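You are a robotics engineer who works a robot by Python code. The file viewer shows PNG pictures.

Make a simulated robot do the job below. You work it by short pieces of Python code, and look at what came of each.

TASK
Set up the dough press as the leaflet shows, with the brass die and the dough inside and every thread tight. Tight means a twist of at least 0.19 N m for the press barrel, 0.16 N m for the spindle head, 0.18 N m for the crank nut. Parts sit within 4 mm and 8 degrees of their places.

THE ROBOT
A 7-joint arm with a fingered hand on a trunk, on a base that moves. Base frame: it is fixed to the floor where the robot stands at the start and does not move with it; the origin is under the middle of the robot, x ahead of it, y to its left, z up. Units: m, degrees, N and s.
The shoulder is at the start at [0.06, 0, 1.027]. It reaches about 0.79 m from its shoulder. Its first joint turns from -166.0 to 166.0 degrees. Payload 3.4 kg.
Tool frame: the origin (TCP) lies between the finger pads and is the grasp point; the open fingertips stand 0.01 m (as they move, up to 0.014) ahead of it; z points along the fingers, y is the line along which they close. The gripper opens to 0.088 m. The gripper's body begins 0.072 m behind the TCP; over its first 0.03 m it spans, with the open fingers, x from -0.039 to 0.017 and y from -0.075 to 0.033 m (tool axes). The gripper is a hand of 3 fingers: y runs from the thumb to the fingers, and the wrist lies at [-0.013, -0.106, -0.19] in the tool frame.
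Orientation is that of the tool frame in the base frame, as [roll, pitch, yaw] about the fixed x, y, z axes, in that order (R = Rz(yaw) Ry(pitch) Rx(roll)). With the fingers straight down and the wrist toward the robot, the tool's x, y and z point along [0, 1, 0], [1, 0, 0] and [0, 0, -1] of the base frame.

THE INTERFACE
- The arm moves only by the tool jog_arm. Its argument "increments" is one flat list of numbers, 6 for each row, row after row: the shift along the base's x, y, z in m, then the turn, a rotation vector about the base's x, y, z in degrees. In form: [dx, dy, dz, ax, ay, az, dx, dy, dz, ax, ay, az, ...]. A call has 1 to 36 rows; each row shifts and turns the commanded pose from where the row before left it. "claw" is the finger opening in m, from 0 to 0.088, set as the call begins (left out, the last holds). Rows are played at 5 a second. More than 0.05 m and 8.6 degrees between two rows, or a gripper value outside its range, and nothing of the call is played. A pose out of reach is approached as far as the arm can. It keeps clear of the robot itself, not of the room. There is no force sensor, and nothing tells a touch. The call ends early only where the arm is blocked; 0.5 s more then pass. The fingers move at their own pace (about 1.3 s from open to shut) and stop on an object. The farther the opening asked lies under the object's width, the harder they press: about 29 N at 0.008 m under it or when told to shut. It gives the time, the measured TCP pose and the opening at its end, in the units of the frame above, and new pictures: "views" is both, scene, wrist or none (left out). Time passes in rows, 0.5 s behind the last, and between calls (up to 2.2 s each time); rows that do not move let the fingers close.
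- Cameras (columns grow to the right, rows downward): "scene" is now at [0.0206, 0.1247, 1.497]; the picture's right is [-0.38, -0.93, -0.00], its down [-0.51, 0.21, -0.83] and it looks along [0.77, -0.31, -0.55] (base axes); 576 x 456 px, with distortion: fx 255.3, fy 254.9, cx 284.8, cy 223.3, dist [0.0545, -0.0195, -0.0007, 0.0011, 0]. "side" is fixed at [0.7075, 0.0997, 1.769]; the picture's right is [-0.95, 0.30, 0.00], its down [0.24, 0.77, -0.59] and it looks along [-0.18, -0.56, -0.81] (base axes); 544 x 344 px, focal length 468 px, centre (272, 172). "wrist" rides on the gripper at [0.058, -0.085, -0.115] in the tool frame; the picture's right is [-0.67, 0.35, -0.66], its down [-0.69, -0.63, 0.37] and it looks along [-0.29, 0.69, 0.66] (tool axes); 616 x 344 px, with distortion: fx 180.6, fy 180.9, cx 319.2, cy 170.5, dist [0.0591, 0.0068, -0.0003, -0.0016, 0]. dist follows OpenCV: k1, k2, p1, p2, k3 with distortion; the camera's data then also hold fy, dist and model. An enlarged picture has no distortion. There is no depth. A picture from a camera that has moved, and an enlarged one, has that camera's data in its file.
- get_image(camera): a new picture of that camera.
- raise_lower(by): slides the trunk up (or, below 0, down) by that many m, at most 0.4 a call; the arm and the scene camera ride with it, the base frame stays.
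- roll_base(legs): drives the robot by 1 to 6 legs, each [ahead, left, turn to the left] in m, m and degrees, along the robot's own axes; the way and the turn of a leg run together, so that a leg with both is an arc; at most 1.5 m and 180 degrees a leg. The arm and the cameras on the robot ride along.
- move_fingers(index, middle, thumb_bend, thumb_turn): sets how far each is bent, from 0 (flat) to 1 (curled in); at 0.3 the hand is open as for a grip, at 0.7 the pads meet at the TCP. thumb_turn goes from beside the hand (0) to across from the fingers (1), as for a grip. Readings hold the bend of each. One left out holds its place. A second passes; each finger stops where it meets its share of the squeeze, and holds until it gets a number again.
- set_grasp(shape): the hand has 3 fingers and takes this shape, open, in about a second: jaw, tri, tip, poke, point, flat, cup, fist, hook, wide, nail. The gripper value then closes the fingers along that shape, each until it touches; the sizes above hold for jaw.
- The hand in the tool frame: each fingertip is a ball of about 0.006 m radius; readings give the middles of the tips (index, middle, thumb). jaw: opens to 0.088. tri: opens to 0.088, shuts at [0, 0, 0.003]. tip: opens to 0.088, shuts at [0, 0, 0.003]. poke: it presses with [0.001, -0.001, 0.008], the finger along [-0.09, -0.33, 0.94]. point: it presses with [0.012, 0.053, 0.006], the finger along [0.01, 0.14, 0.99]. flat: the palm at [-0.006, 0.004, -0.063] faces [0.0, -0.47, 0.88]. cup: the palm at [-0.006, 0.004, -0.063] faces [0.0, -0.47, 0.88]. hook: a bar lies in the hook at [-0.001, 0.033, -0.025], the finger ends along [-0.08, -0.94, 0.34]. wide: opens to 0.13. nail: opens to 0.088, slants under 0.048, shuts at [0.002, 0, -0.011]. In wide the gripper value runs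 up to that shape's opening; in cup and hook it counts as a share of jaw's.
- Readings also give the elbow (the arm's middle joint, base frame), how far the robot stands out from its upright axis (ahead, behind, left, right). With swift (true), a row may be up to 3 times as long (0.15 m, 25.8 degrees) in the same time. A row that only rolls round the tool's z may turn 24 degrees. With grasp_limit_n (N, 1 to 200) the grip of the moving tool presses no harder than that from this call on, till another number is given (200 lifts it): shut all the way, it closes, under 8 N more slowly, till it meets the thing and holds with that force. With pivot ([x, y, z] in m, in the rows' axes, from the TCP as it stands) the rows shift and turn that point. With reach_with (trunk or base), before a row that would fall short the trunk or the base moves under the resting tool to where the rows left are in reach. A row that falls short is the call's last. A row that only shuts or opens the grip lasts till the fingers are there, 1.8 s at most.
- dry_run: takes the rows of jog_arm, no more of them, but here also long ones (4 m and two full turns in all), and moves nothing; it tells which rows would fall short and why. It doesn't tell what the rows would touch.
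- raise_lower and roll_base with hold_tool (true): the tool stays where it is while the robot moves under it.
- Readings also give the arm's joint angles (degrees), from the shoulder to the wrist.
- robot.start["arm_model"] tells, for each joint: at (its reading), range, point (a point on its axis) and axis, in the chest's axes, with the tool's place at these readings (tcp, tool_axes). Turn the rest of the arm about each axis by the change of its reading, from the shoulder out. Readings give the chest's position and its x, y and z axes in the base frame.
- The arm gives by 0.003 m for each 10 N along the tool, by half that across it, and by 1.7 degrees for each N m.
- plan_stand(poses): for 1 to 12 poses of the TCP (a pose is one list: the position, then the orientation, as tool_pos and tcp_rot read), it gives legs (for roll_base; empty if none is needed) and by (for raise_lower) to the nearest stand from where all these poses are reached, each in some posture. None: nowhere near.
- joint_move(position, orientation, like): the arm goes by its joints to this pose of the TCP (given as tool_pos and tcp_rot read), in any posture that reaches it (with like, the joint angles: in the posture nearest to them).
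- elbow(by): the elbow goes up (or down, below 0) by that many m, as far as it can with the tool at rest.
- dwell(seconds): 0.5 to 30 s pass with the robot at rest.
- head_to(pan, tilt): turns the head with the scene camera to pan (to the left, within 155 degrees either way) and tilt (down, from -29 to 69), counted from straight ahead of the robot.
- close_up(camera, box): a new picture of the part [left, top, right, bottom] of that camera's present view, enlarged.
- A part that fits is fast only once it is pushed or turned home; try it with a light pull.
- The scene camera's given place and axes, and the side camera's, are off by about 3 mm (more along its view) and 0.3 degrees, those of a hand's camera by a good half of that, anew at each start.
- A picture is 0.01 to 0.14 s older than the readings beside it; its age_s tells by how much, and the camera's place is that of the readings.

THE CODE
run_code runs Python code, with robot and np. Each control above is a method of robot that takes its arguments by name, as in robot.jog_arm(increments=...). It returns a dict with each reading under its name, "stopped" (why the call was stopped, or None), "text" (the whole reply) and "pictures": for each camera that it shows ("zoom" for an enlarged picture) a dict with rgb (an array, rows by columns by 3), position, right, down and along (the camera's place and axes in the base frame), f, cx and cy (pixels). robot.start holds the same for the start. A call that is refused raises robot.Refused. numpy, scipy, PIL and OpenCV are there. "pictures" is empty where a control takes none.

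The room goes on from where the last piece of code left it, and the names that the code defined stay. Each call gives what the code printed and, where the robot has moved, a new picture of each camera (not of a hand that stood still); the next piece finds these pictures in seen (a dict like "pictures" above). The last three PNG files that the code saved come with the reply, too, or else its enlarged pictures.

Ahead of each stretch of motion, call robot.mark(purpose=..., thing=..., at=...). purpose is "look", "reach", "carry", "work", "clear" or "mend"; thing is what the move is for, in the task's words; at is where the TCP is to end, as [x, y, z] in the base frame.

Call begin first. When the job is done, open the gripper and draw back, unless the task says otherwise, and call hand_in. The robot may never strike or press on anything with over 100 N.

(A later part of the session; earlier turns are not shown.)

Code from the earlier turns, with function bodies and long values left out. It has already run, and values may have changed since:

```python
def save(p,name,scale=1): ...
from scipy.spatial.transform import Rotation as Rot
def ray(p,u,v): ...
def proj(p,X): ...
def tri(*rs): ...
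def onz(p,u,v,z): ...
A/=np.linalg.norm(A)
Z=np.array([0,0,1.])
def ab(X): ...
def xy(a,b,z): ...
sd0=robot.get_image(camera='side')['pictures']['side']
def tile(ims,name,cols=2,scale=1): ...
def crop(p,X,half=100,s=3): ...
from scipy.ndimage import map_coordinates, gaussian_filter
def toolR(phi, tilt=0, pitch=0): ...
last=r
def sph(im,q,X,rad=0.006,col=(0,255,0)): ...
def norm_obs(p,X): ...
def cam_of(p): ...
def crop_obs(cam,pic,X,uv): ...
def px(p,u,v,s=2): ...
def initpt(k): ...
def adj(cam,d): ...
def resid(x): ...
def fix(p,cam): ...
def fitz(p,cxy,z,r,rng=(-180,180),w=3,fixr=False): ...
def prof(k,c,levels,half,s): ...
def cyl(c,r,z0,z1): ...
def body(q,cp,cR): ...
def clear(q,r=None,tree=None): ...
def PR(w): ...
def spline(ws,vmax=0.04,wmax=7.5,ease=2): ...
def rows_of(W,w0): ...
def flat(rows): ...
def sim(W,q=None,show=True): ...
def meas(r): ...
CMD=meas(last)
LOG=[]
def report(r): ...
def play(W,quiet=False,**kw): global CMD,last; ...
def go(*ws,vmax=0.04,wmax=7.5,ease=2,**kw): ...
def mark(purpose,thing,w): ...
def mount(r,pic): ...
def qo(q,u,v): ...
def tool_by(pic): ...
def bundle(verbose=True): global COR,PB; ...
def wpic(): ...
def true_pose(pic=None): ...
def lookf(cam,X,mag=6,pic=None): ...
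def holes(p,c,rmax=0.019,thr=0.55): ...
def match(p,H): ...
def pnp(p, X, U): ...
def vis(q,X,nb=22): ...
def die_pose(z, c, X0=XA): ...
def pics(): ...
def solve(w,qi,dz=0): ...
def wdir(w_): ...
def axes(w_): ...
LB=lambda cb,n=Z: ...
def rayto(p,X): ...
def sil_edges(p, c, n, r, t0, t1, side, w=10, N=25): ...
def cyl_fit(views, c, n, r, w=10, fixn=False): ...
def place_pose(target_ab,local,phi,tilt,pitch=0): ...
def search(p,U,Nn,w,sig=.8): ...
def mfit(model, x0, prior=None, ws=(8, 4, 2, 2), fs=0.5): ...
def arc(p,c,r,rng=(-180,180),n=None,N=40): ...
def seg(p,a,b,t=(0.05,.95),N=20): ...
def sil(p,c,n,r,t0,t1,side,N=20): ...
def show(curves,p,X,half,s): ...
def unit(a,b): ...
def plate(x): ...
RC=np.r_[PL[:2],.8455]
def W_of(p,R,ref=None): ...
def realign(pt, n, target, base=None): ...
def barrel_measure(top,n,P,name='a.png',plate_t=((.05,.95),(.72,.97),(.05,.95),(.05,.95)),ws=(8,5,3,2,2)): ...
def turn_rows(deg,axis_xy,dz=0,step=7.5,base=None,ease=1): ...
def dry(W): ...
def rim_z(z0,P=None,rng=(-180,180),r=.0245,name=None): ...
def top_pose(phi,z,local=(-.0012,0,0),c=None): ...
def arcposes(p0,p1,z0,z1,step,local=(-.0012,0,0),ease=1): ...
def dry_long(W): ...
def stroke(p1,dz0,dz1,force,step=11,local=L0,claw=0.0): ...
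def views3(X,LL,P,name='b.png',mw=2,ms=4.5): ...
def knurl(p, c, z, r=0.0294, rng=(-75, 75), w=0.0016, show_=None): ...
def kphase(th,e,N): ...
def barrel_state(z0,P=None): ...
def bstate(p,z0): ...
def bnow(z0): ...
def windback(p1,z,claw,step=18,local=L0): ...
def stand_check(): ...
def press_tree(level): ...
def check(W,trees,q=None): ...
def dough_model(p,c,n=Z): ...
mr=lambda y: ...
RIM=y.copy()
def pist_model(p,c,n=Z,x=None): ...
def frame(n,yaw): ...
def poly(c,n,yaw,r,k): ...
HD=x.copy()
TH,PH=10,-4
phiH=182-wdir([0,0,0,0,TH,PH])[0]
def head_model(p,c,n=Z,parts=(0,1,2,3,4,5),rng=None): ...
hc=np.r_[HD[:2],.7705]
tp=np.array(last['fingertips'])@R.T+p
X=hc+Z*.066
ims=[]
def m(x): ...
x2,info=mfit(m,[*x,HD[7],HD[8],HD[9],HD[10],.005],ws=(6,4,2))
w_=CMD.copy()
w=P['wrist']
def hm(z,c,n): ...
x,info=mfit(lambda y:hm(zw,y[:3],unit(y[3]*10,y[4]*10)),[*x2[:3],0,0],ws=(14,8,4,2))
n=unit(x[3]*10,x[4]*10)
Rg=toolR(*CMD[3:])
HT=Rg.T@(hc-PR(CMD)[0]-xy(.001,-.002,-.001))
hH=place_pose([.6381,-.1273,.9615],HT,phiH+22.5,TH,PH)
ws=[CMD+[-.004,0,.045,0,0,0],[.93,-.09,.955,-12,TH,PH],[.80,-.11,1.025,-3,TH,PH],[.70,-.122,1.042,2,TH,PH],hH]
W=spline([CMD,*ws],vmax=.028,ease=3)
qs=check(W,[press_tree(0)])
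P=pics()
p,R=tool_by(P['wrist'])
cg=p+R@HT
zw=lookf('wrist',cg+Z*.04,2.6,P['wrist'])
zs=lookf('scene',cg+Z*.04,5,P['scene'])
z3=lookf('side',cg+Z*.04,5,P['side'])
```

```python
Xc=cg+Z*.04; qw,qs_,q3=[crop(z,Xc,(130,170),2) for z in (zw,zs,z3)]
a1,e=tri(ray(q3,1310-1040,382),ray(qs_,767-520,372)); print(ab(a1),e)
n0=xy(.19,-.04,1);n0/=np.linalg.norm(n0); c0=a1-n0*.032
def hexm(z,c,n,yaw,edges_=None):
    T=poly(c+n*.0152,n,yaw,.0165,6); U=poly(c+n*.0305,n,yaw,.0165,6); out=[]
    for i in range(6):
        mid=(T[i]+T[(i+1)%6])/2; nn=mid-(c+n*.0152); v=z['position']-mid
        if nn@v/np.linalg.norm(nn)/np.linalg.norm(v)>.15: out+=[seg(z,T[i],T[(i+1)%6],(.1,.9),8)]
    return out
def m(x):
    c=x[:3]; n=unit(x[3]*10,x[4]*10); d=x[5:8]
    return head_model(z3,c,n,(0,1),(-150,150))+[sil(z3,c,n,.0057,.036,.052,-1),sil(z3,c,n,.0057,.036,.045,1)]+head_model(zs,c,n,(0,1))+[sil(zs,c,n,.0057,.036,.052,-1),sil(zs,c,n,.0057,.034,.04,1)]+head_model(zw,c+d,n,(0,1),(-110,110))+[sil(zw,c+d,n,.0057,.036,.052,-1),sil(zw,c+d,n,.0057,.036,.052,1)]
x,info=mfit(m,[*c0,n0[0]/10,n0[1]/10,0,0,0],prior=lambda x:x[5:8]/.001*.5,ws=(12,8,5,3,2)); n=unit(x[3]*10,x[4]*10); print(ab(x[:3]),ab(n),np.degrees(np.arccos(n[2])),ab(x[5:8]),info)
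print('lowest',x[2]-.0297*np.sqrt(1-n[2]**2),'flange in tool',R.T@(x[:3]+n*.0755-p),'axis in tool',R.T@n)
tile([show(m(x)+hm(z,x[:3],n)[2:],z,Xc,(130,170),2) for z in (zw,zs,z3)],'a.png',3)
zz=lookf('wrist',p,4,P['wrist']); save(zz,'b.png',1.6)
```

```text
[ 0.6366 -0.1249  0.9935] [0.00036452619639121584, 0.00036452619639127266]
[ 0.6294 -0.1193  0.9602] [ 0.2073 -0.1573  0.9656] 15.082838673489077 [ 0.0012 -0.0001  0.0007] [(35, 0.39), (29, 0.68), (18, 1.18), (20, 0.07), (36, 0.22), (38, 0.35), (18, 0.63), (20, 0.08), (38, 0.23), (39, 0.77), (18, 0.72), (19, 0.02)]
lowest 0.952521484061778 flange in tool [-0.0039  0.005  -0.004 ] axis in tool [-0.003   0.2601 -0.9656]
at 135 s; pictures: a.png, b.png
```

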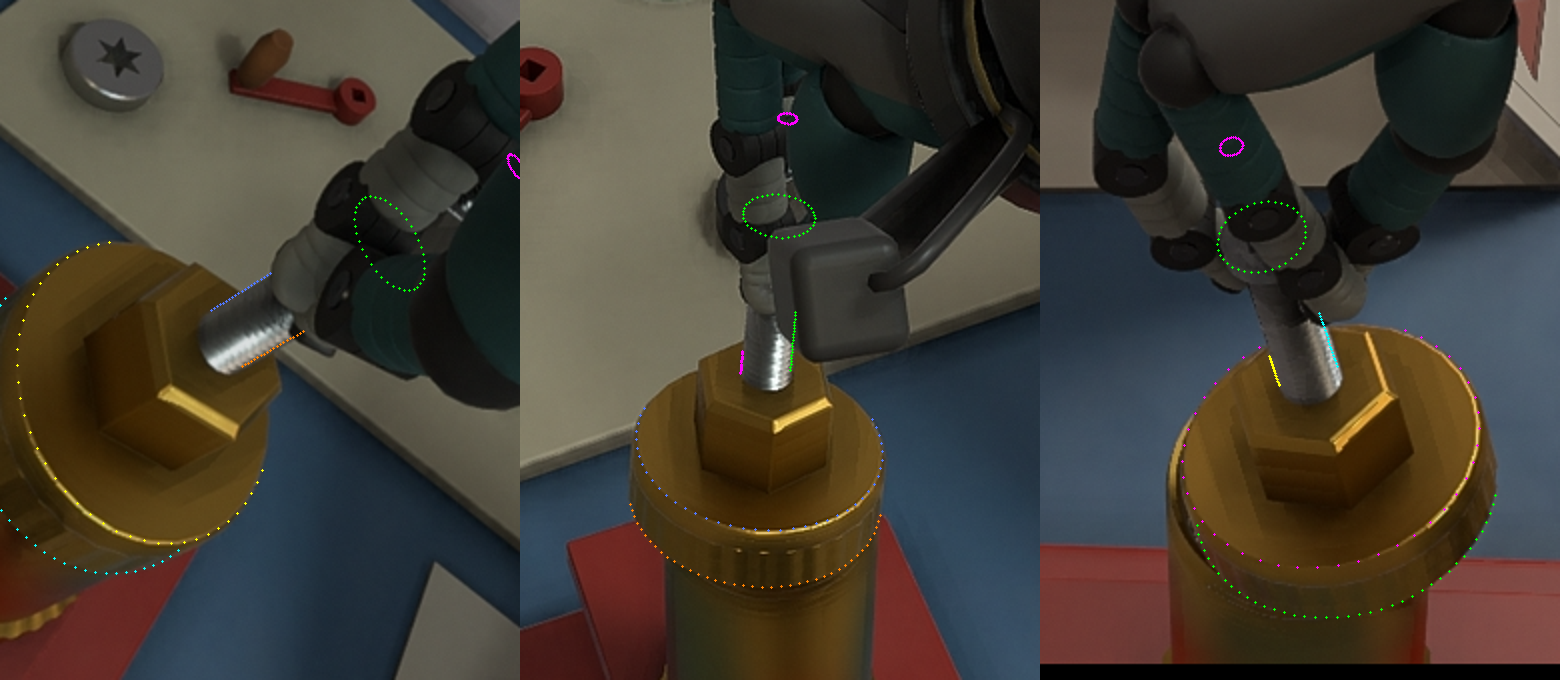

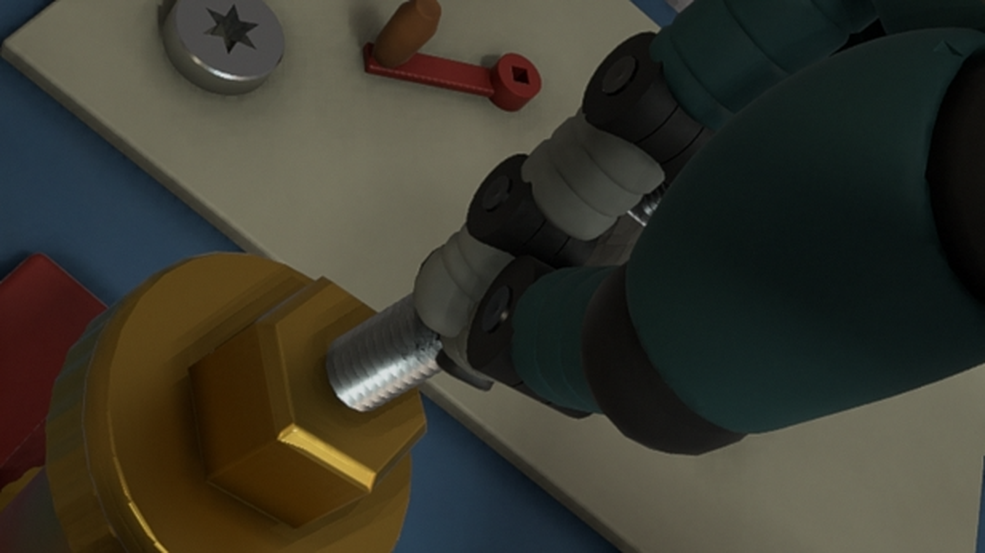

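```python
def on_plane(q,u,v,c,n): o,d=ray(q,u,v); return o+d*((c-o)@n)/(d@n)
ax=np.cross(n,Z); dR=Rot.from_rotvec(ax/np.linalg.norm(ax)*np.arccos(n[2])).as_matrix()
for u,v in ((1345,507),(1413,447),(1266,498)):
    d=ab(dR@(on_plane(q3,u-1040,v,x[:3]+n*.0152,n)-x[:3])); print(np.hypot(*d[:2]).round(4),np.degrees(np.arctan2(d[1],d[0])).round(1))
hb=x[:3].copy(); hn=n.copy(); AX=xy(.6381,-.1273,0)
w1=realign(hb,hn,np.r_[AX[:2],.9575]); print(CMD,w1,wdir(w1))
# rotate about the cap so that its lowest edge keeps its height
Wl=[]
p0,R0=PR(CMD); rv=Rot.from_matrix(dR).as_rotvec()
for s in (.08,.22,.4,.6,.78,.92,1):
    Ri=Rot.from_rotvec(rv*s).as_matrix(); tgt=hb+(np.r_[AX[:2],.9575]-hb)*s; Wl.append(W_of(tgt+Ri@(p0-hb),Ri@R0))
W=np.array(Wl); qs=check(W,[press_tree(0)])
mark('mend','spindle head',W[-1]); r=play(W)
def head_measure(c0,n0,P,name='a.png',ws=(10,6,3,2),use_scene=True):
    Xc=c0+Z*.025; zw=lookf('wrist',Xc,2.6,P['wrist']); zs=lookf('scene',Xc,6,P['scene']); z3=lookf('side',Xc,6,P['side'])
    def m(x):
        c=x[:3]; n=unit(x[3]*10,x[4]*10); d=x[5:8]; out=[]
        for z,cc in ((z3,c),(zw,c+d))+(((zs,c),) if use_scene else ()):
            out+=head_model(z,cc,n,(0,1),(-120,120))+[sil(z,cc,n,.0057,.035,.05,-1),sil(z,cc,n,.0057,.035,.05,1)]
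        return out
    x,info=mfit(m,[*c0,n0[0]/10,n0[1]/10,0,0,0],prior=lambda x:x[5:8]/.001*.5,ws=ws); n=unit(x[3]*10,x[4]*10)
    print('bottom',ab(x[:3]),'n',ab(n),np.degrees(np.arccos(n[2])).round(1),'cam',ab(x[5:8]),info)
    tile([show(m(x)+[arc(z,RIM,.0264,(-90,90))],z,Xc,(130,160),2) for z in (zw,zs,z3)],name,3); return x[:3],n,(zw,zs,z3,Xc)
P=pics(); hb,hn,ZZ=head_measure(np.r_[AX[:2],.9575],Z,P)
```

```text
0.0158 100.2
0.0164 167.7
0.0168 42.2
[ 0.6394 -0.1252  1.0298  4.0251 10.     -4.    ] [  0.6334  -0.122    1.0276   5.0093  -0.0671 -15.2888] (np.float64(189.81867074124185), np.float64(0.15288694255419036), np.float64(0.15534021628809352))
7 q end [142.  54. 143. 147. -52.  31.  28.] leaflet (0.167, 25, 0) obst (0.143, 21, 5) every row is in reach
t 137.1 stopped None 
 meas [  0.6357  -0.1214   1.0279   4.9566   1.3    -14.    ] 
 err mm/deg [ 2.32  0.62  0.27 -0.05  1.37  1.29] 
 width 0.0 bend [0.74, 0.66, 0.7, 1.0] tips [[0.0036, -0.0068, 0.0007], [-0.0107, 0.0078, 0.0056], [-0.0035, -0.0076, 0.0015]] 
 q [136.9  54.2 139.6 146.1 -54.3  34.1  30.5] elbow [ 0.193 -0.251  1.2  ] leaflet gap [ 0.177 25.   ] chest z 1.0274
bottom [ 0.6391 -0.1269  0.958 ] n [-0.0105 -0.0217  0.9997] 1.4 cam [ 0.0022  0.0027 -0.0009] [(33, 0.54), (36, 0.54), (18, 0.56), (20, 0.19), (38, 0.37), (39, 0.56), (20, 0.26), (20, 0.28), (24, 0.86), (26, 0.85), (17, 0.21), (17, 0.3)]
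at 137 s; pictures: scene, wrist, side, a.png
```

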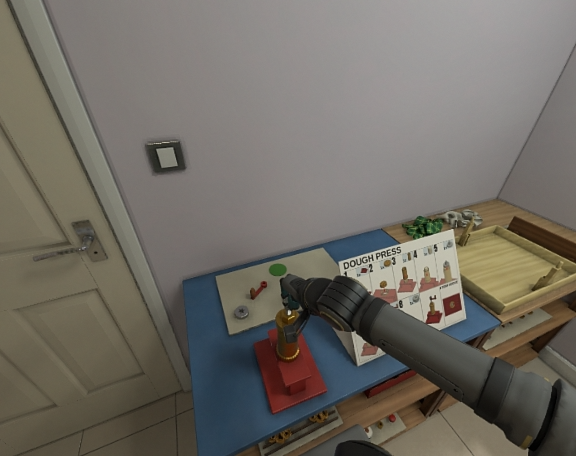

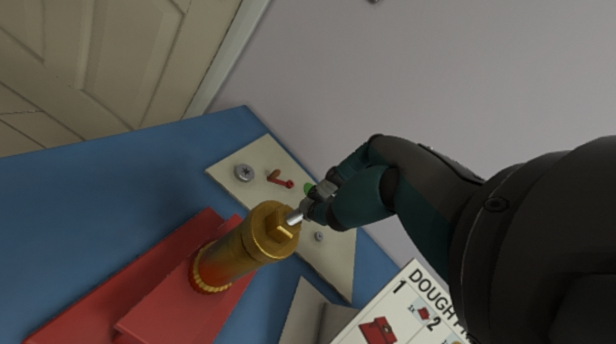

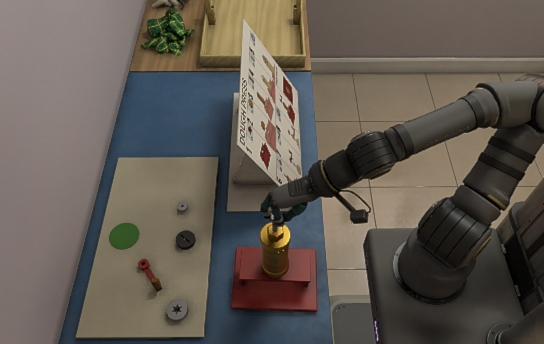

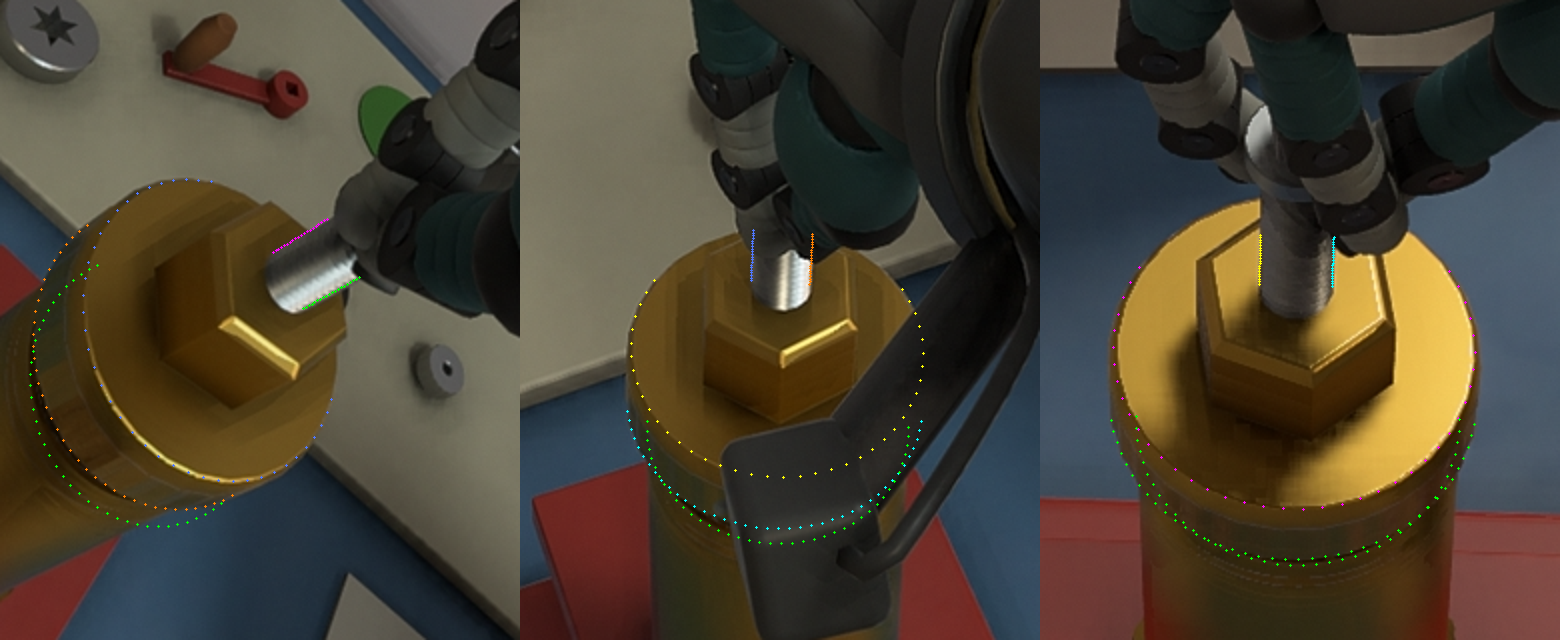

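```python
mark('carry','spindle head',CMD-[0,0,.013,0,0,0])
r=robot.raise_lower(by=-0.07,hold_tool=True); last=r; report(r); print(r['text'][:200])
P=pics(); hb,hn,ZZ=head_measure(hb,hn,P)
```

```text
t 138.6 stopped None 
 meas [  0.6357  -0.1213   1.0275   4.9566   1.3    -14.    ] 
 err mm/deg [ 2.29  0.72 -0.13 -0.05  1.37  1.29] 
 width 0.0 bend [0.74, 0.65, 0.7, 1.0] tips [[0.0042, -0.0086, -0.0006], [-0.0096, 0.0089, 0.0063], [-0.0041, -0.0073, 0.0018]] 
 q [131.7  55.9 145.  134.7 -47.9  47.2  26.8] elbow [ 0.205 -0.263  1.126] leaflet gap [ 0.176 25.   ] chest z 0.9596
time: 138.6
tool_pos: [0.57, -0.3064, 1.0275]
tcp_rot: [166.0, -1.3, 77.5]
width: 0.0
shape: jaw
bend: [0.74, 0.65, 0.7, 1.0]
fingertips: [[0.0042, -0.0086, -0.0006], [-0.0096, 0.0089, 0.0063], [-0.00
bottom [ 0.6371 -0.1243  0.9573] n [ 0.011  -0.0428  0.999 ] 2.5 cam [ 0.0021  0.0024 -0.0003] [(34, 0.63), (37, 0.51), (17, 0.76), (20, 0.24), (37, 0.36), (37, 0.56), (19, 0.25), (19, 0.25), (30, 0.26), (29, 0.9), (16, 0.23), (18, 0.26)]
at 139 s; pictures: scene, wrist, side, a.png
```

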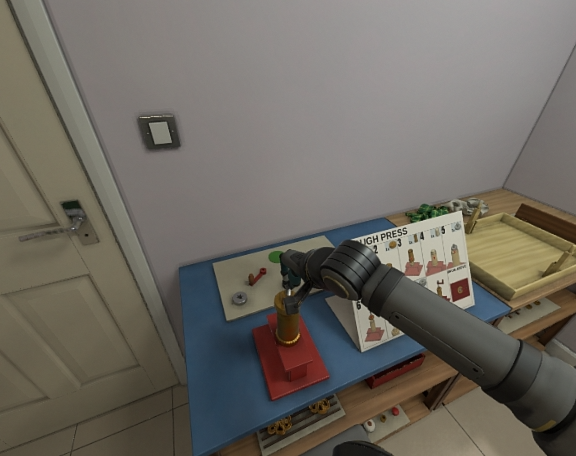

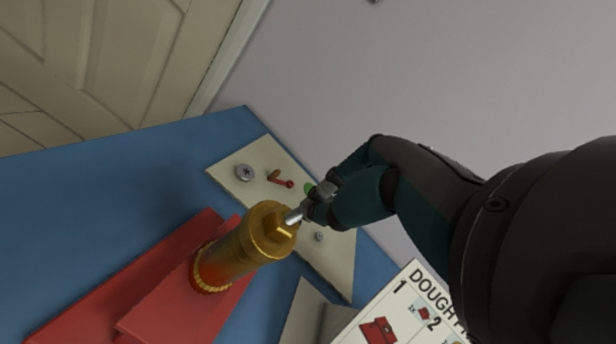

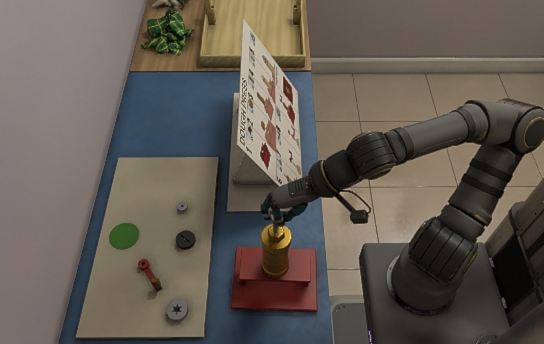

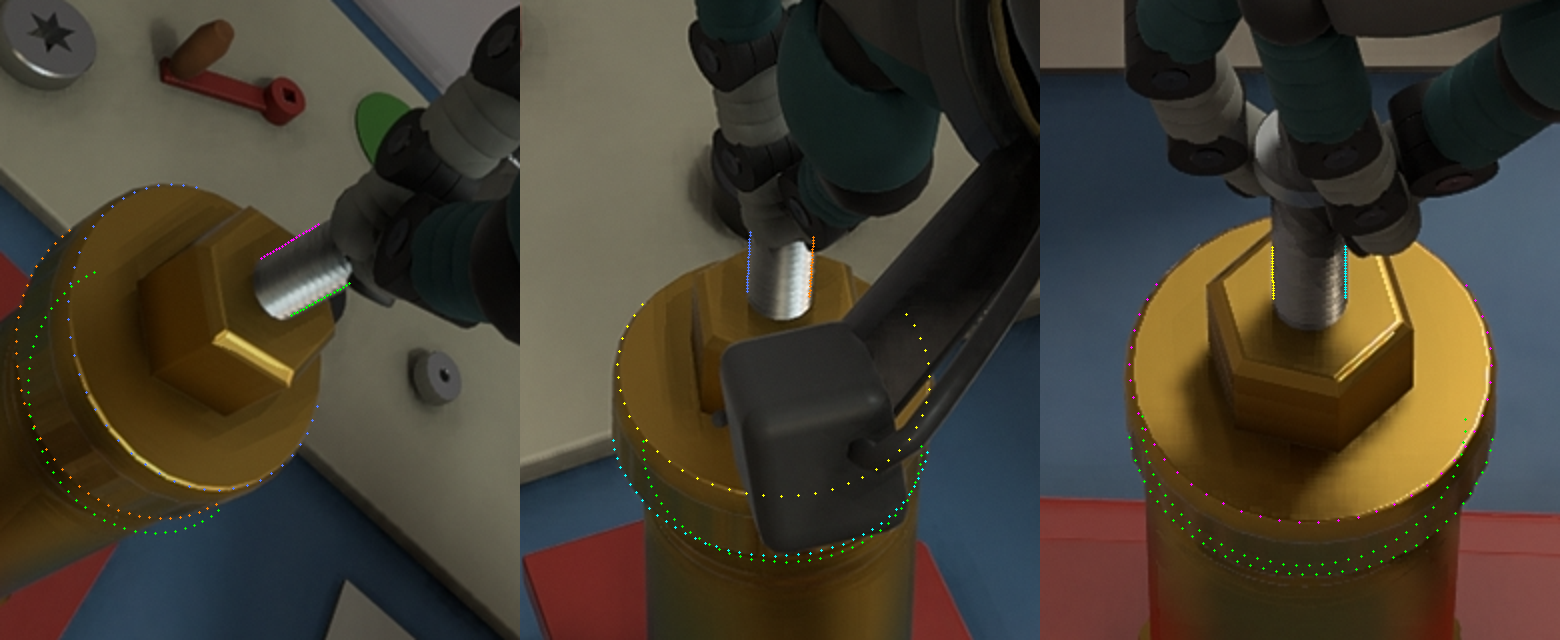

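```python
print(LOG[-1][1]['text'][:160])
CMD=meas(last)-[.001,0,-.0012,0,0,0]
w1=realign(hb,hn,np.r_[AX[:2],.9535]); w1=turn_rows(-4,AX,base=w1)[-1]; w2=w1-[0,0,.0085,0,0,0]; print(CMD,w1)
W=spline([CMD,w1,w2],vmax=.0028,wmax=2.2,ease=1); print(len(W),dry(W))
r=play(W); print(r['text'][:120])
P=pics(); hb,hn,ZZ=head_measure(np.r_[AX[:2],.946],Z,P)
```

```text
time: 137.1
tool_pos: [0.57, -0.3065, 1.0279]
tcp_rot: [166.0, -1.3, 77.5]
width: 0.0
shape: jaw
bend: [0.74, 0.66, 0.7, 1.0]
fingertips: [[0.0036, -0.0068, 0.0
[  0.6347  -0.1213   1.0287   4.9566   1.3    -14.    ] [  0.6353  -0.121    1.0247   0.9569  -1.1966 -14.4136]
7 every row is in reach
t 140.3 stopped None 
 meas [  0.6347  -0.1216   1.016    0.8566  -1.4    -14.5   ] 
 err mm/deg [-0.58 -0.6  -0.2  -0.1  -0.2  -0.09] 
 width 0.0 bend [0.74, 0.65, 0.7, 1.0] tips [[0.0042, -0.0086, -0.0006], [-0.0096, 0.0089, 0.0063], [-0.0049, -0.0071, 0.003]] 
 q [129.8  56.2 146.4 137.7 -57.1  49.2  37.4] elbow [ 0.205 -0.267  1.126] leaflet gap [ 0.174 25.   ] chest z 0.9579
time: 140.3
tool_pos: [0.569, -0.3064, 1.016]
tcp_rot: [165.5, 1.4, 73.4]
width: 0.0
shape: jaw
bend: [0.74, 0.65, 0.7, 
bottom [ 0.6383 -0.1273  0.9464] n [-0.0039  0.0116  0.9999] 0.7 cam [0.0023 0.0007 0.0003] [(36, 0.38), (33, 0.83), (17, 0.87), (20, 0.13), (36, 0.3), (37, 0.54), (19, 0.23), (20, 0.25), (27, 0.5), (25, 0.75), (14, 0.0), (16, 0.26)]
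at 140 s; pictures: scene, wrist, side, a.png
```

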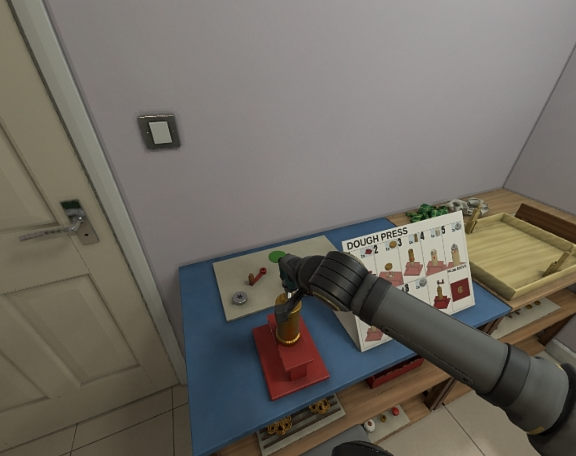

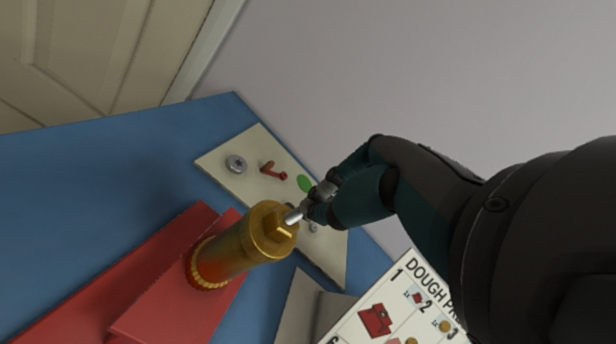

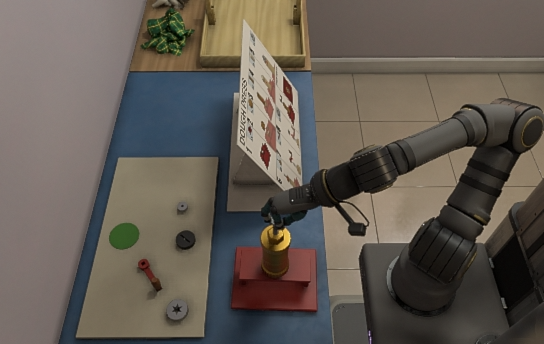

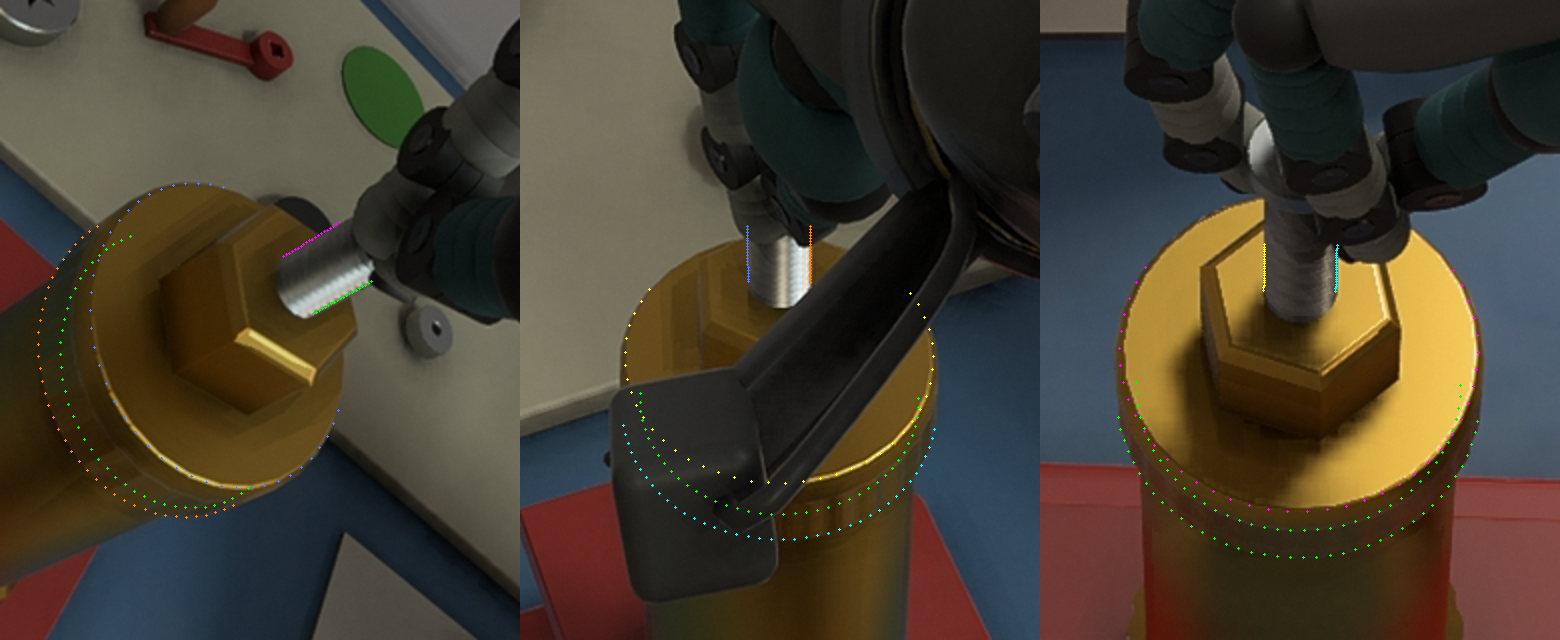

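```python
def hstate(z0,p=None,yaw0=None):
    p=p or lookf('side',np.r_[AX[:2],z0+.025],6,sd0)
    m=lambda x:[arc(p,AX+A*x[1]+Z*(x[0]+HD[4]),HD[5],(-90,90),N=60),arc(p,AX+A*x[1]+Z*(x[0]+HD[2]),HD[3],(-70,70),N=40)]
    x,info=mfit(m,[z0,0],ws=(4,2,2)); c=AX+A*x[1]+Z*x[0]
    im=gaussian_filter(np.asarray(p['rgb'],float),(.8,.8,0)); G=np.sqrt((np.gradient(im,axis=0)**2+np.gradient(im,axis=1)**2).sum(2)); sc=[]
    ys=np.arange(0,60,.5)
    for y in ys:
        T=poly(c+Z*.0152,Z,y,.0165,6); U=poly(c+Z*.0300,Z,y,.0165,6); v=p['position']-c; pts=[]
        for i in range(6):
            nn=(T[i]+T[(i+1)%6])/2-c; nn[2]=0
            if nn@v/np.linalg.norm(nn)/np.hypot(*v[:2])>0: pts+=[np.linspace(T[i],T[(i+1)%6],15),np.linspace(U[i],U[(i+1)%6],15)]
        u=proj(p,np.vstack(pts)); sc.append(np.sqrt(map_coordinates(G,[u[:,1]-.5,u[:,0]-.5],order=1)).mean())
    y=ys[int(np.argmax(sc))]; T=poly(c+Z*.0152,Z,y,.0165,6); U=poly(c+Z*.0300,Z,y,.0165,6)
    im=show(m(x)+[seg(p,K[i],K[(i+1)%6],(0,1),8) for K in (T,U) for i in range(6)],p,c+Z*.025,(130,160),2)
    return x.round(5),info,y,im
h0=hstate(.9464); print(h0[:3])
b=CMD-[0,0,.0015,0,0,0]
for dg in (-100,-120,-140): print(dg,dry(np.vstack([[b],turn_rows(dg,AX,-.001,7,b)])))
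W=np.vstack([[b],turn_rows(-120,AX,-.001,7,b)]); qs=check(W,[]); mark('work','spindle head',W[-1]); r=play(W)
h1=hstate(.9456); print(h1[:3])
P=pics(); hb,hn,ZZ=head_measure(np.r_[AX[:2],.9456],Z,P,'b.png'); tile([h0[3],h1[3]],'a.png')
```

```text
(array([0.9466, 0.    ]), [(59, 0.51), (35, 0.5)], np.float64(29.0))
-100 every row is in reach
-120 every row is in reach
-140 every row is in reach
20 q end [124. -18. 131.  89. -28. 109. 121.] leaflet (0.137, 27, 12) every row is in reach
t 144.6 stopped None 
 meas [   0.6431   -0.1235    1.0128 -118.6434   -1.5     -14.2   ] 
 err mm/deg [-1.9   4.53 -0.9   0.4  -0.3   0.21] 
 width 0.0 bend [0.76, 0.7, 0.7, 1.0] tips [[0.003, -0.0131, -0.0038], [-0.0105, 0.0039, 0.0036], [-0.0074, -0.004, 0.0006]] 
 q [114.1 -23.9 115.6  89.1 -22.9 106.4 114.8] elbow [ 0.397 -0.002  1.189] leaflet gap [ 0.151 27.   ] chest z 0.9565
(array([ 0.9466, -0.0003]), [(16, 0.68), (6, 0.82)], np.float64(31.0))
bottom [ 0.6367 -0.1265  0.9485] n [-0.0131  0.0037  0.9999] 0.8 cam [ 0.001  -0.0017 -0.0036] [(6, 0.73), (6, 0.99), (3, 1.41), (9, 0.92), (35, 0.59), (40, 0.18), (18, 0.52), (20, 0.21), (29, 0.39), (35, 0.57), (18, 0.04), (20, 0.41)]
at 145 s; pictures: scene, wrist, side, b.png, a.png
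```

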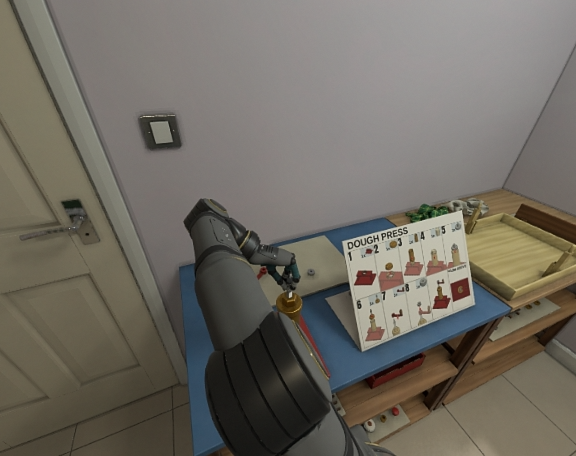

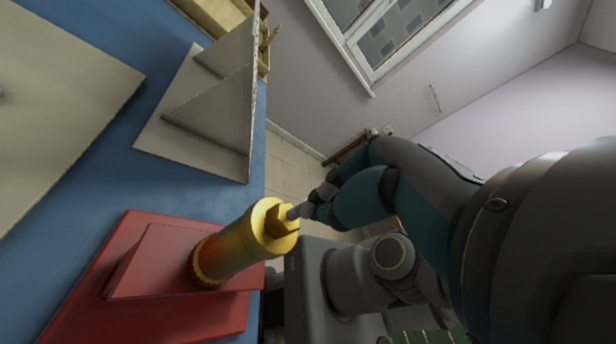

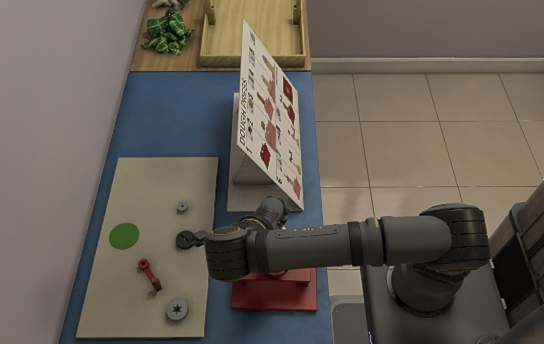

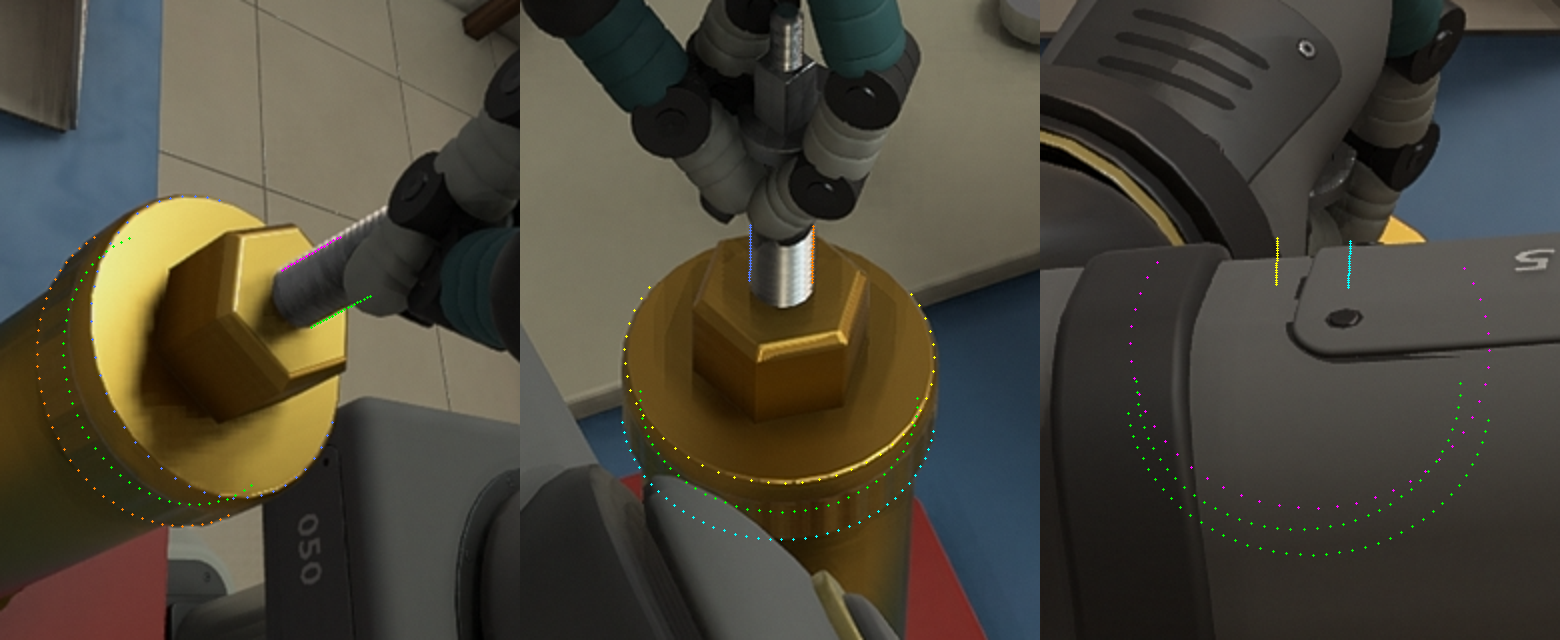

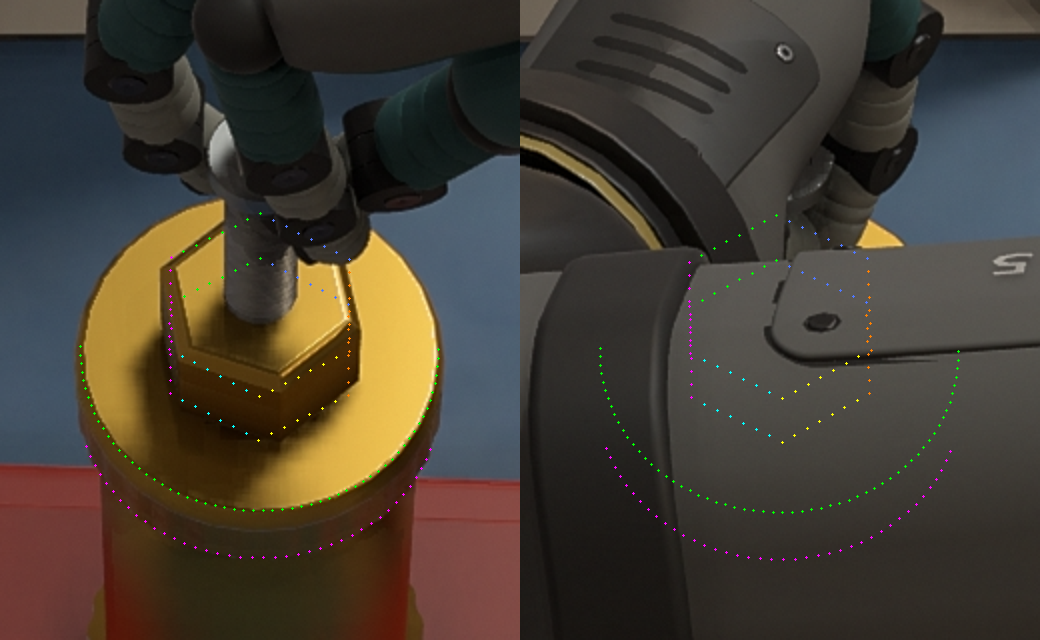

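```python
zs=ZZ[1]; qs_=crop(zs,ZZ[3],(130,160),2); cH=np.r_[AX[:2],.9458]
for u,v in ((757,418),(842,404),(695,378)):
    d=ab(onz(qs_,u-520,v,cH[2]+.0152)-cH); print(np.hypot(*d[:2]).round(4),np.degrees(np.arctan2(d[1],d[0])).round(1))
AA=ab(AX); TC=32
LC=np.array([-.0015,-.0005,.003])
def cap_pose(phi,z,tilt=None): return place_pose([AA[0],AA[1],z],LC,phi,TC if tilt is None else tilt,0)
def cap_arc(p0,p1,z0,z1,step=8.3,ease=1):
    n=int(np.ceil(abs(p1-p0)/step+ease)); v=np.minimum(1,np.minimum(np.arange(1,n+1),np.arange(n,0,-1))/(ease+1.)); u=np.cumsum(v)/v.sum()
    return np.array([cap_pose(p0+(p1-p0)*s,z0+(z1-z0)*s) for s in u])
print(wdir(cap_pose(0,.955)))
for dz in (0,.05,.1):
    up=np.array([0,0,dz,0,0,0])
    W1=spline([CMD,cap_pose(-90,1.005)+up,cap_pose(-60,.954)+up]); W2=cap_arc(-60,100,.954,.954,15)+up; W3=cap_arc(100,-150,.954,.952,15)+up
    print(dz,'|',dry_long(np.vstack([W1,W2]))[:330],'|',dry_long(np.vstack([W1,W2,W3]))[:330])
up=np.array([0,0,.05,0,0,0]); W1=spline([CMD,cap_pose(-90,1.005)+up,cap_pose(-60,.954)+up]); _=sim(np.vstack([W1[::3],cap_arc(-60,100,.954,.954,15)+up,cap_arc(100,-170,.954,.952,20)+up]))
```

```text
0.0153 141.1
0.0161 -157.6
0.0169 87.3
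(np.float64(226.5022005269349), np.float64(0.15399663780979042), np.float64(0.1542401878346893))
0 | would fall short: row 13, 14, 15 (row 13: joint 4 at its end (1 is at the shoulder); short by 0.005 m and 2.0 degrees; another posture of the arm reaches the last pose; with reach_with the robot looks for a place from which the rows are in reach) | would fall short: row 11, 12, 13, 29, 30, 31, 32, 33, 34, 35, 36 (row 11: joint 4 at its end (1 is at the shoulder); short by 0.005 m and 2.0 degrees; another posture of the arm reaches the last pose; with reach_with the robot looks for a place from which the rows are in reach)
0.05 | every row is in reach | every row is in reach
0.1 | would fall short: row 24, 25 (row 24: joint 6 at its end (1 is at the shoulder); short by 0.0 m and 5.0 degrees; the last pose is in reach with the trunk moved by 0.1 m; with reach_with the robot looks for a place from which the rows are in reach) | would fall short: row 20, 21, 22, 29, 30, 31, 32, 33, 34, 35, 36 (row 20: joint 6 at its end (1 is at the shoulder); short by 0.0 m and 5.0 degrees; another posture of the arm reaches the last pose; with reach_with the robot looks for a place from which the rows are in reach)
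[   0.645   -0.128    1.018 -118.295    0.889  -13.508] [112. -21. 114.  90. -25. 105. 117.] 0.0 [ 0.148 27.   ] [ 0.39 -0.01  1.19]
[   0.641   -0.128    1.045 -110.485   16.891   -6.56 ] [ 84.  15. 114. 103. -52. 110. 145.] 0.0 [ 0.151 27.   ] [ 0.36 -0.15  1.21]
[  0.638  -0.128   1.058 -95.724  30.859  -0.496] [ 93.  39. 138. 119. -70. 108. 150.] 0.0 [ 0.146 27.   ] [ 0.34 -0.24  1.18]
[  0.638  -0.128   1.039 -74.36   32.      0.   ] [ 96.  57. 142. 131. -79. 100. 135.] 0.0 [ 0.136 27.   ] [ 0.32 -0.3   1.12]
[  0.638  -0.128   1.007 -60.     32.      0.   ] [ 98.  69. 141. 140. -84.  92. 122.] 0.0 [ 0.126 25.   ] [ 0.31 -0.33  1.07]
[  0.638  -0.128   1.007 -52.727  32.      0.   ] [ 99.  75. 140. 140. -85.  89. 114.] 0.0 [ 0.126 25.   ] [ 0.31 -0.34  1.05]
[  0.638  -0.128   1.007 -38.182  32.      0.   ] [ 99.  84. 139. 139. -83.  85.  96.] 0.0 [ 0.127 25.   ] [ 0.3  -0.35  1.01]
[  0.638  -0.128   1.007 -23.636  32.      0.   ] [ 97.  91. 138. 135. -79.  83.  77.] 0.0 [ 0.132 25.   ] [ 0.31 -0.36  0.98]
[ 0.639 -0.128  1.007 -9.091 32.     0.   ] [ 94.  96. 137. 130. -74.  83.  60.] 0.0 [ 0.135 24.   ] [ 0.33 -0.36  0.95]
[ 0.639 -0.128  1.007  5.455 32.     0.   ] [ 89.  99. 136. 122. -68.  86.  44.] 0.0 [ 0.132 21.   ] [ 0.35 -0.36  0.94]
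[ 0.639 -0.127  1.007 20.    32.     0.   ] [ 83. 100. 135. 114. -62.  90.  30.] 0.0 [ 0.114 21.   ] [ 0.38 -0.35  0.94]
[ 0.639 -0.127  1.007 34.545 32.     0.   ] [ 76. 100. 135. 106. -57.  96.  17.] 0.0 [ 0.1 21. ] [ 0.41 -0.35  0.94]
[ 0.639 -0.127  1.007 49.091 32.     0.   ] [ 70.  98. 135.  97. -53. 103.   6.] 0.0 [ 0.09 20.  ] [ 0.44 -0.33  0.94]
[ 0.639 -0.127  1.007 63.636 32.     0.   ] [ 63.  96. 134.  89. -49. 111.  -4.] 0.0 [ 0.076 13.   ] [ 0.46 -0.32  0.95]
[ 0.639 -0.127  1.007 78.182 32.     0.   ] [ 60.  88. 125.  81. -40. 115. -18.] 0.0001 [ 0.068 13.   ] [ 0.47 -0.31  0.98]
[ 0.638 -0.127  1.007 92.727 32.     0.   ] [ 61.  70. 104.  74. -22. 115. -43.] 0.0043 [ 0.088 13.   ] [ 0.47 -0.29  1.06]
[  0.638  -0.127   1.007 100.     32.      0.   ] [ 58.  57.  89.  72. -12. 115. -58.] 0.0123 [ 0.107 13.   ] [ 0.47 -0.27  1.1 ]
[ 0.638 -0.127  1.007 90.357 32.     0.   ] [ 64.  56.  89.  75. -10. 111. -54.] 0.0 [ 0.104 14.   ] [ 0.45 -0.28  1.1 ]
[ 0.639 -0.127  1.007 71.071 32.     0.   ] [ 77.  52.  91.  85.  -5.  98. -45.] 0.0 [ 0.089 20.   ] [ 0.4  -0.29  1.12]
[ 0.639 -0.127  1.007 51.786 32.     0.   ] [ 92.  48.  96.  95.  -0.  83. -37.] 0.0 [ 0.089 20.   ] [ 0.35 -0.29  1.14]
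[ 0.639 -0.127  1.007 32.5   32.     0.   ] [109.  43. 104. 107.   4.  69. -29.] 0.0 [ 0.101 21.   ] [ 0.3  -0.27  1.15]
[ 0.639 -0.127  1.007 13.214 32.     0.   ] [128.  39. 117. 118.   7.  56. -18.] 0.0 [ 0.122 21.   ] [ 0.25 -0.24  1.17]
[ 0.639 -0.128  1.007 -6.071 32.     0.   ] [148.  39. 134. 128.   7.  45.  -3.] 0.0 [ 0.134 24.   ] [ 0.21 -0.19  1.18]
[  0.638  -0.128   1.006 -25.357  32.      0.   ] [156.  44. 147. 136. -12.  37.  32.] 0.0007 [ 0.13 25.  ] [ 0.18 -0.18  1.17]
[  0.638  -0.128   1.006 -44.643  32.      0.   ] [136.  54. 147. 140. -57.  52.  91.] 0.0018 [ 0.124 25.   ] [ 0.2  -0.25  1.13]
[  0.638  -0.128   1.006 -63.929  32.      0.   ] [119.  53. 147. 139. -71.  74. 123.] 0.0004 [ 0.127 25.   ] [ 0.25 -0.27  1.14]
[  0.638  -0.128   1.006 -83.214  32.      0.   ] [114.  40. 147. 134. -68.  85. 143.] 0.0 [ 0.13 27.  ] [ 0.28 -0.24  1.17]
[   0.638   -0.128    1.006 -102.5     32.       0.   ] [114.  26. 145. 126. -60.  92. 157.] 0.0 [ 0.137 27.   ] [ 0.3  -0.18  1.2 ]
[   0.638   -0.128    1.006 -121.786   32.       0.   ] [114.  11. 141. 116. -49.  97. 167.] 0.0 [ 0.147 27.   ] [ 0.33 -0.13  1.22]
[   0.638   -0.127    1.006 -141.071   32.       0.   ] [116.  -3. 135. 104. -36. 102. 172.] 0.0008 [ 0.161 27.   ] [ 0.36 -0.07  1.22]
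[   0.638   -0.127    1.005 -160.357   32.       0.   ] [113. -21. 118.  93. -19. 107. 172.] 0.0002 [ 0.176 27.   ] [ 0.39 -0.01  1.19]
[   0.638   -0.127    1.005 -170.      32.       0.   ] [117. -29. 114.  88. -10. 111. 172.] 0.0 [ 0.177 28.   ] [0.41 0.01 1.18]
at 145 s; pictures: scene, wrist, side
```

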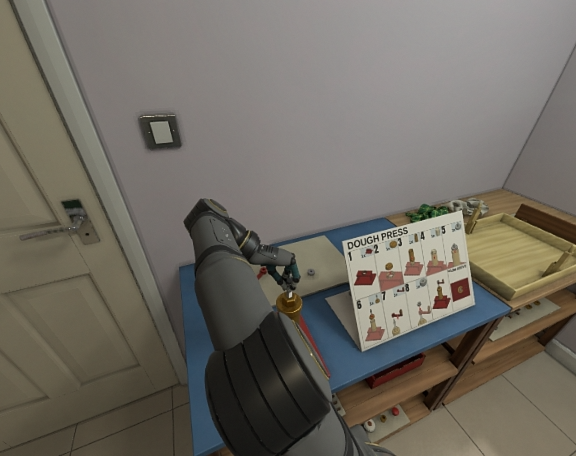

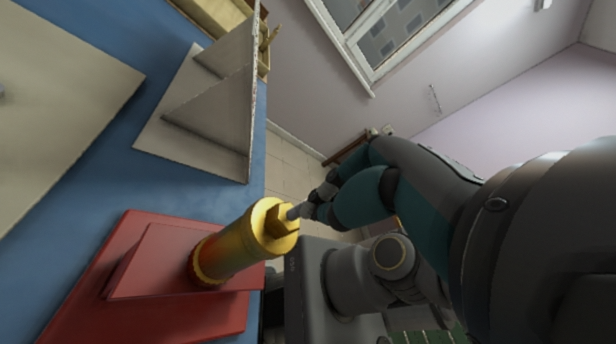

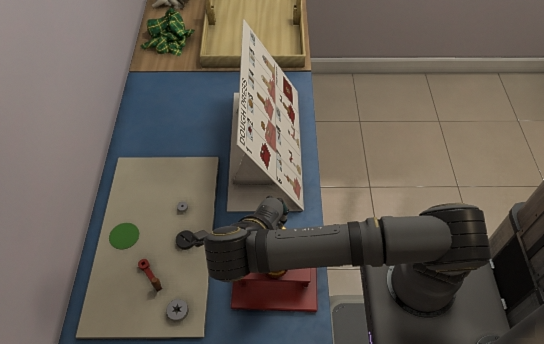

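```python
b=CMD.copy(); W=np.vstack([[b,b,b],spline([b,cap_pose(-85,1.0035)],vmax=.01,wmax=6.5,ease=1)]); print(len(W),dry(W))
mark('reach','spindle head',cap_pose(-85,.9535))
r=play(W,claw=0.084); print(true_pose())
P=pics(); zw,zs,z3=views3(np.r_[AX[:2],.99],[(np.r_[AX[:2],.9458+.0152],.0289),(np.r_[AX[:2],.9458+.1029],.0021)],P,mw=2,ms=4)
```

```text
12 every row is in reach
t 149.3 stopped None 
 meas [  0.6379  -0.1288   1.0043 -84.8434  32.      -0.1   ] 
 err mm/deg [ 0.08 -0.94 -2.54  0.16  0.   -0.1 ] 
 width 0.0827 bend [0.32, 0.32, 0.32, 0.98] tips [[0.0049, 0.0482, 0.0031], [-0.0088, 0.0482, 0.0034], [-0.0002, -0.0478, 0.002]] 
 q [101.2  44.6 139.8 133.8 -73.5  93.7 147.7] elbow [ 0.311 -0.267  1.16 ] leaflet gap [ 0.13 27.  ] chest z 0.9575
[  0.6387  -0.1283   1.0046 -84.7946  32.09    -0.0578]
at 149 s; pictures: scene, wrist, side, b.png
```

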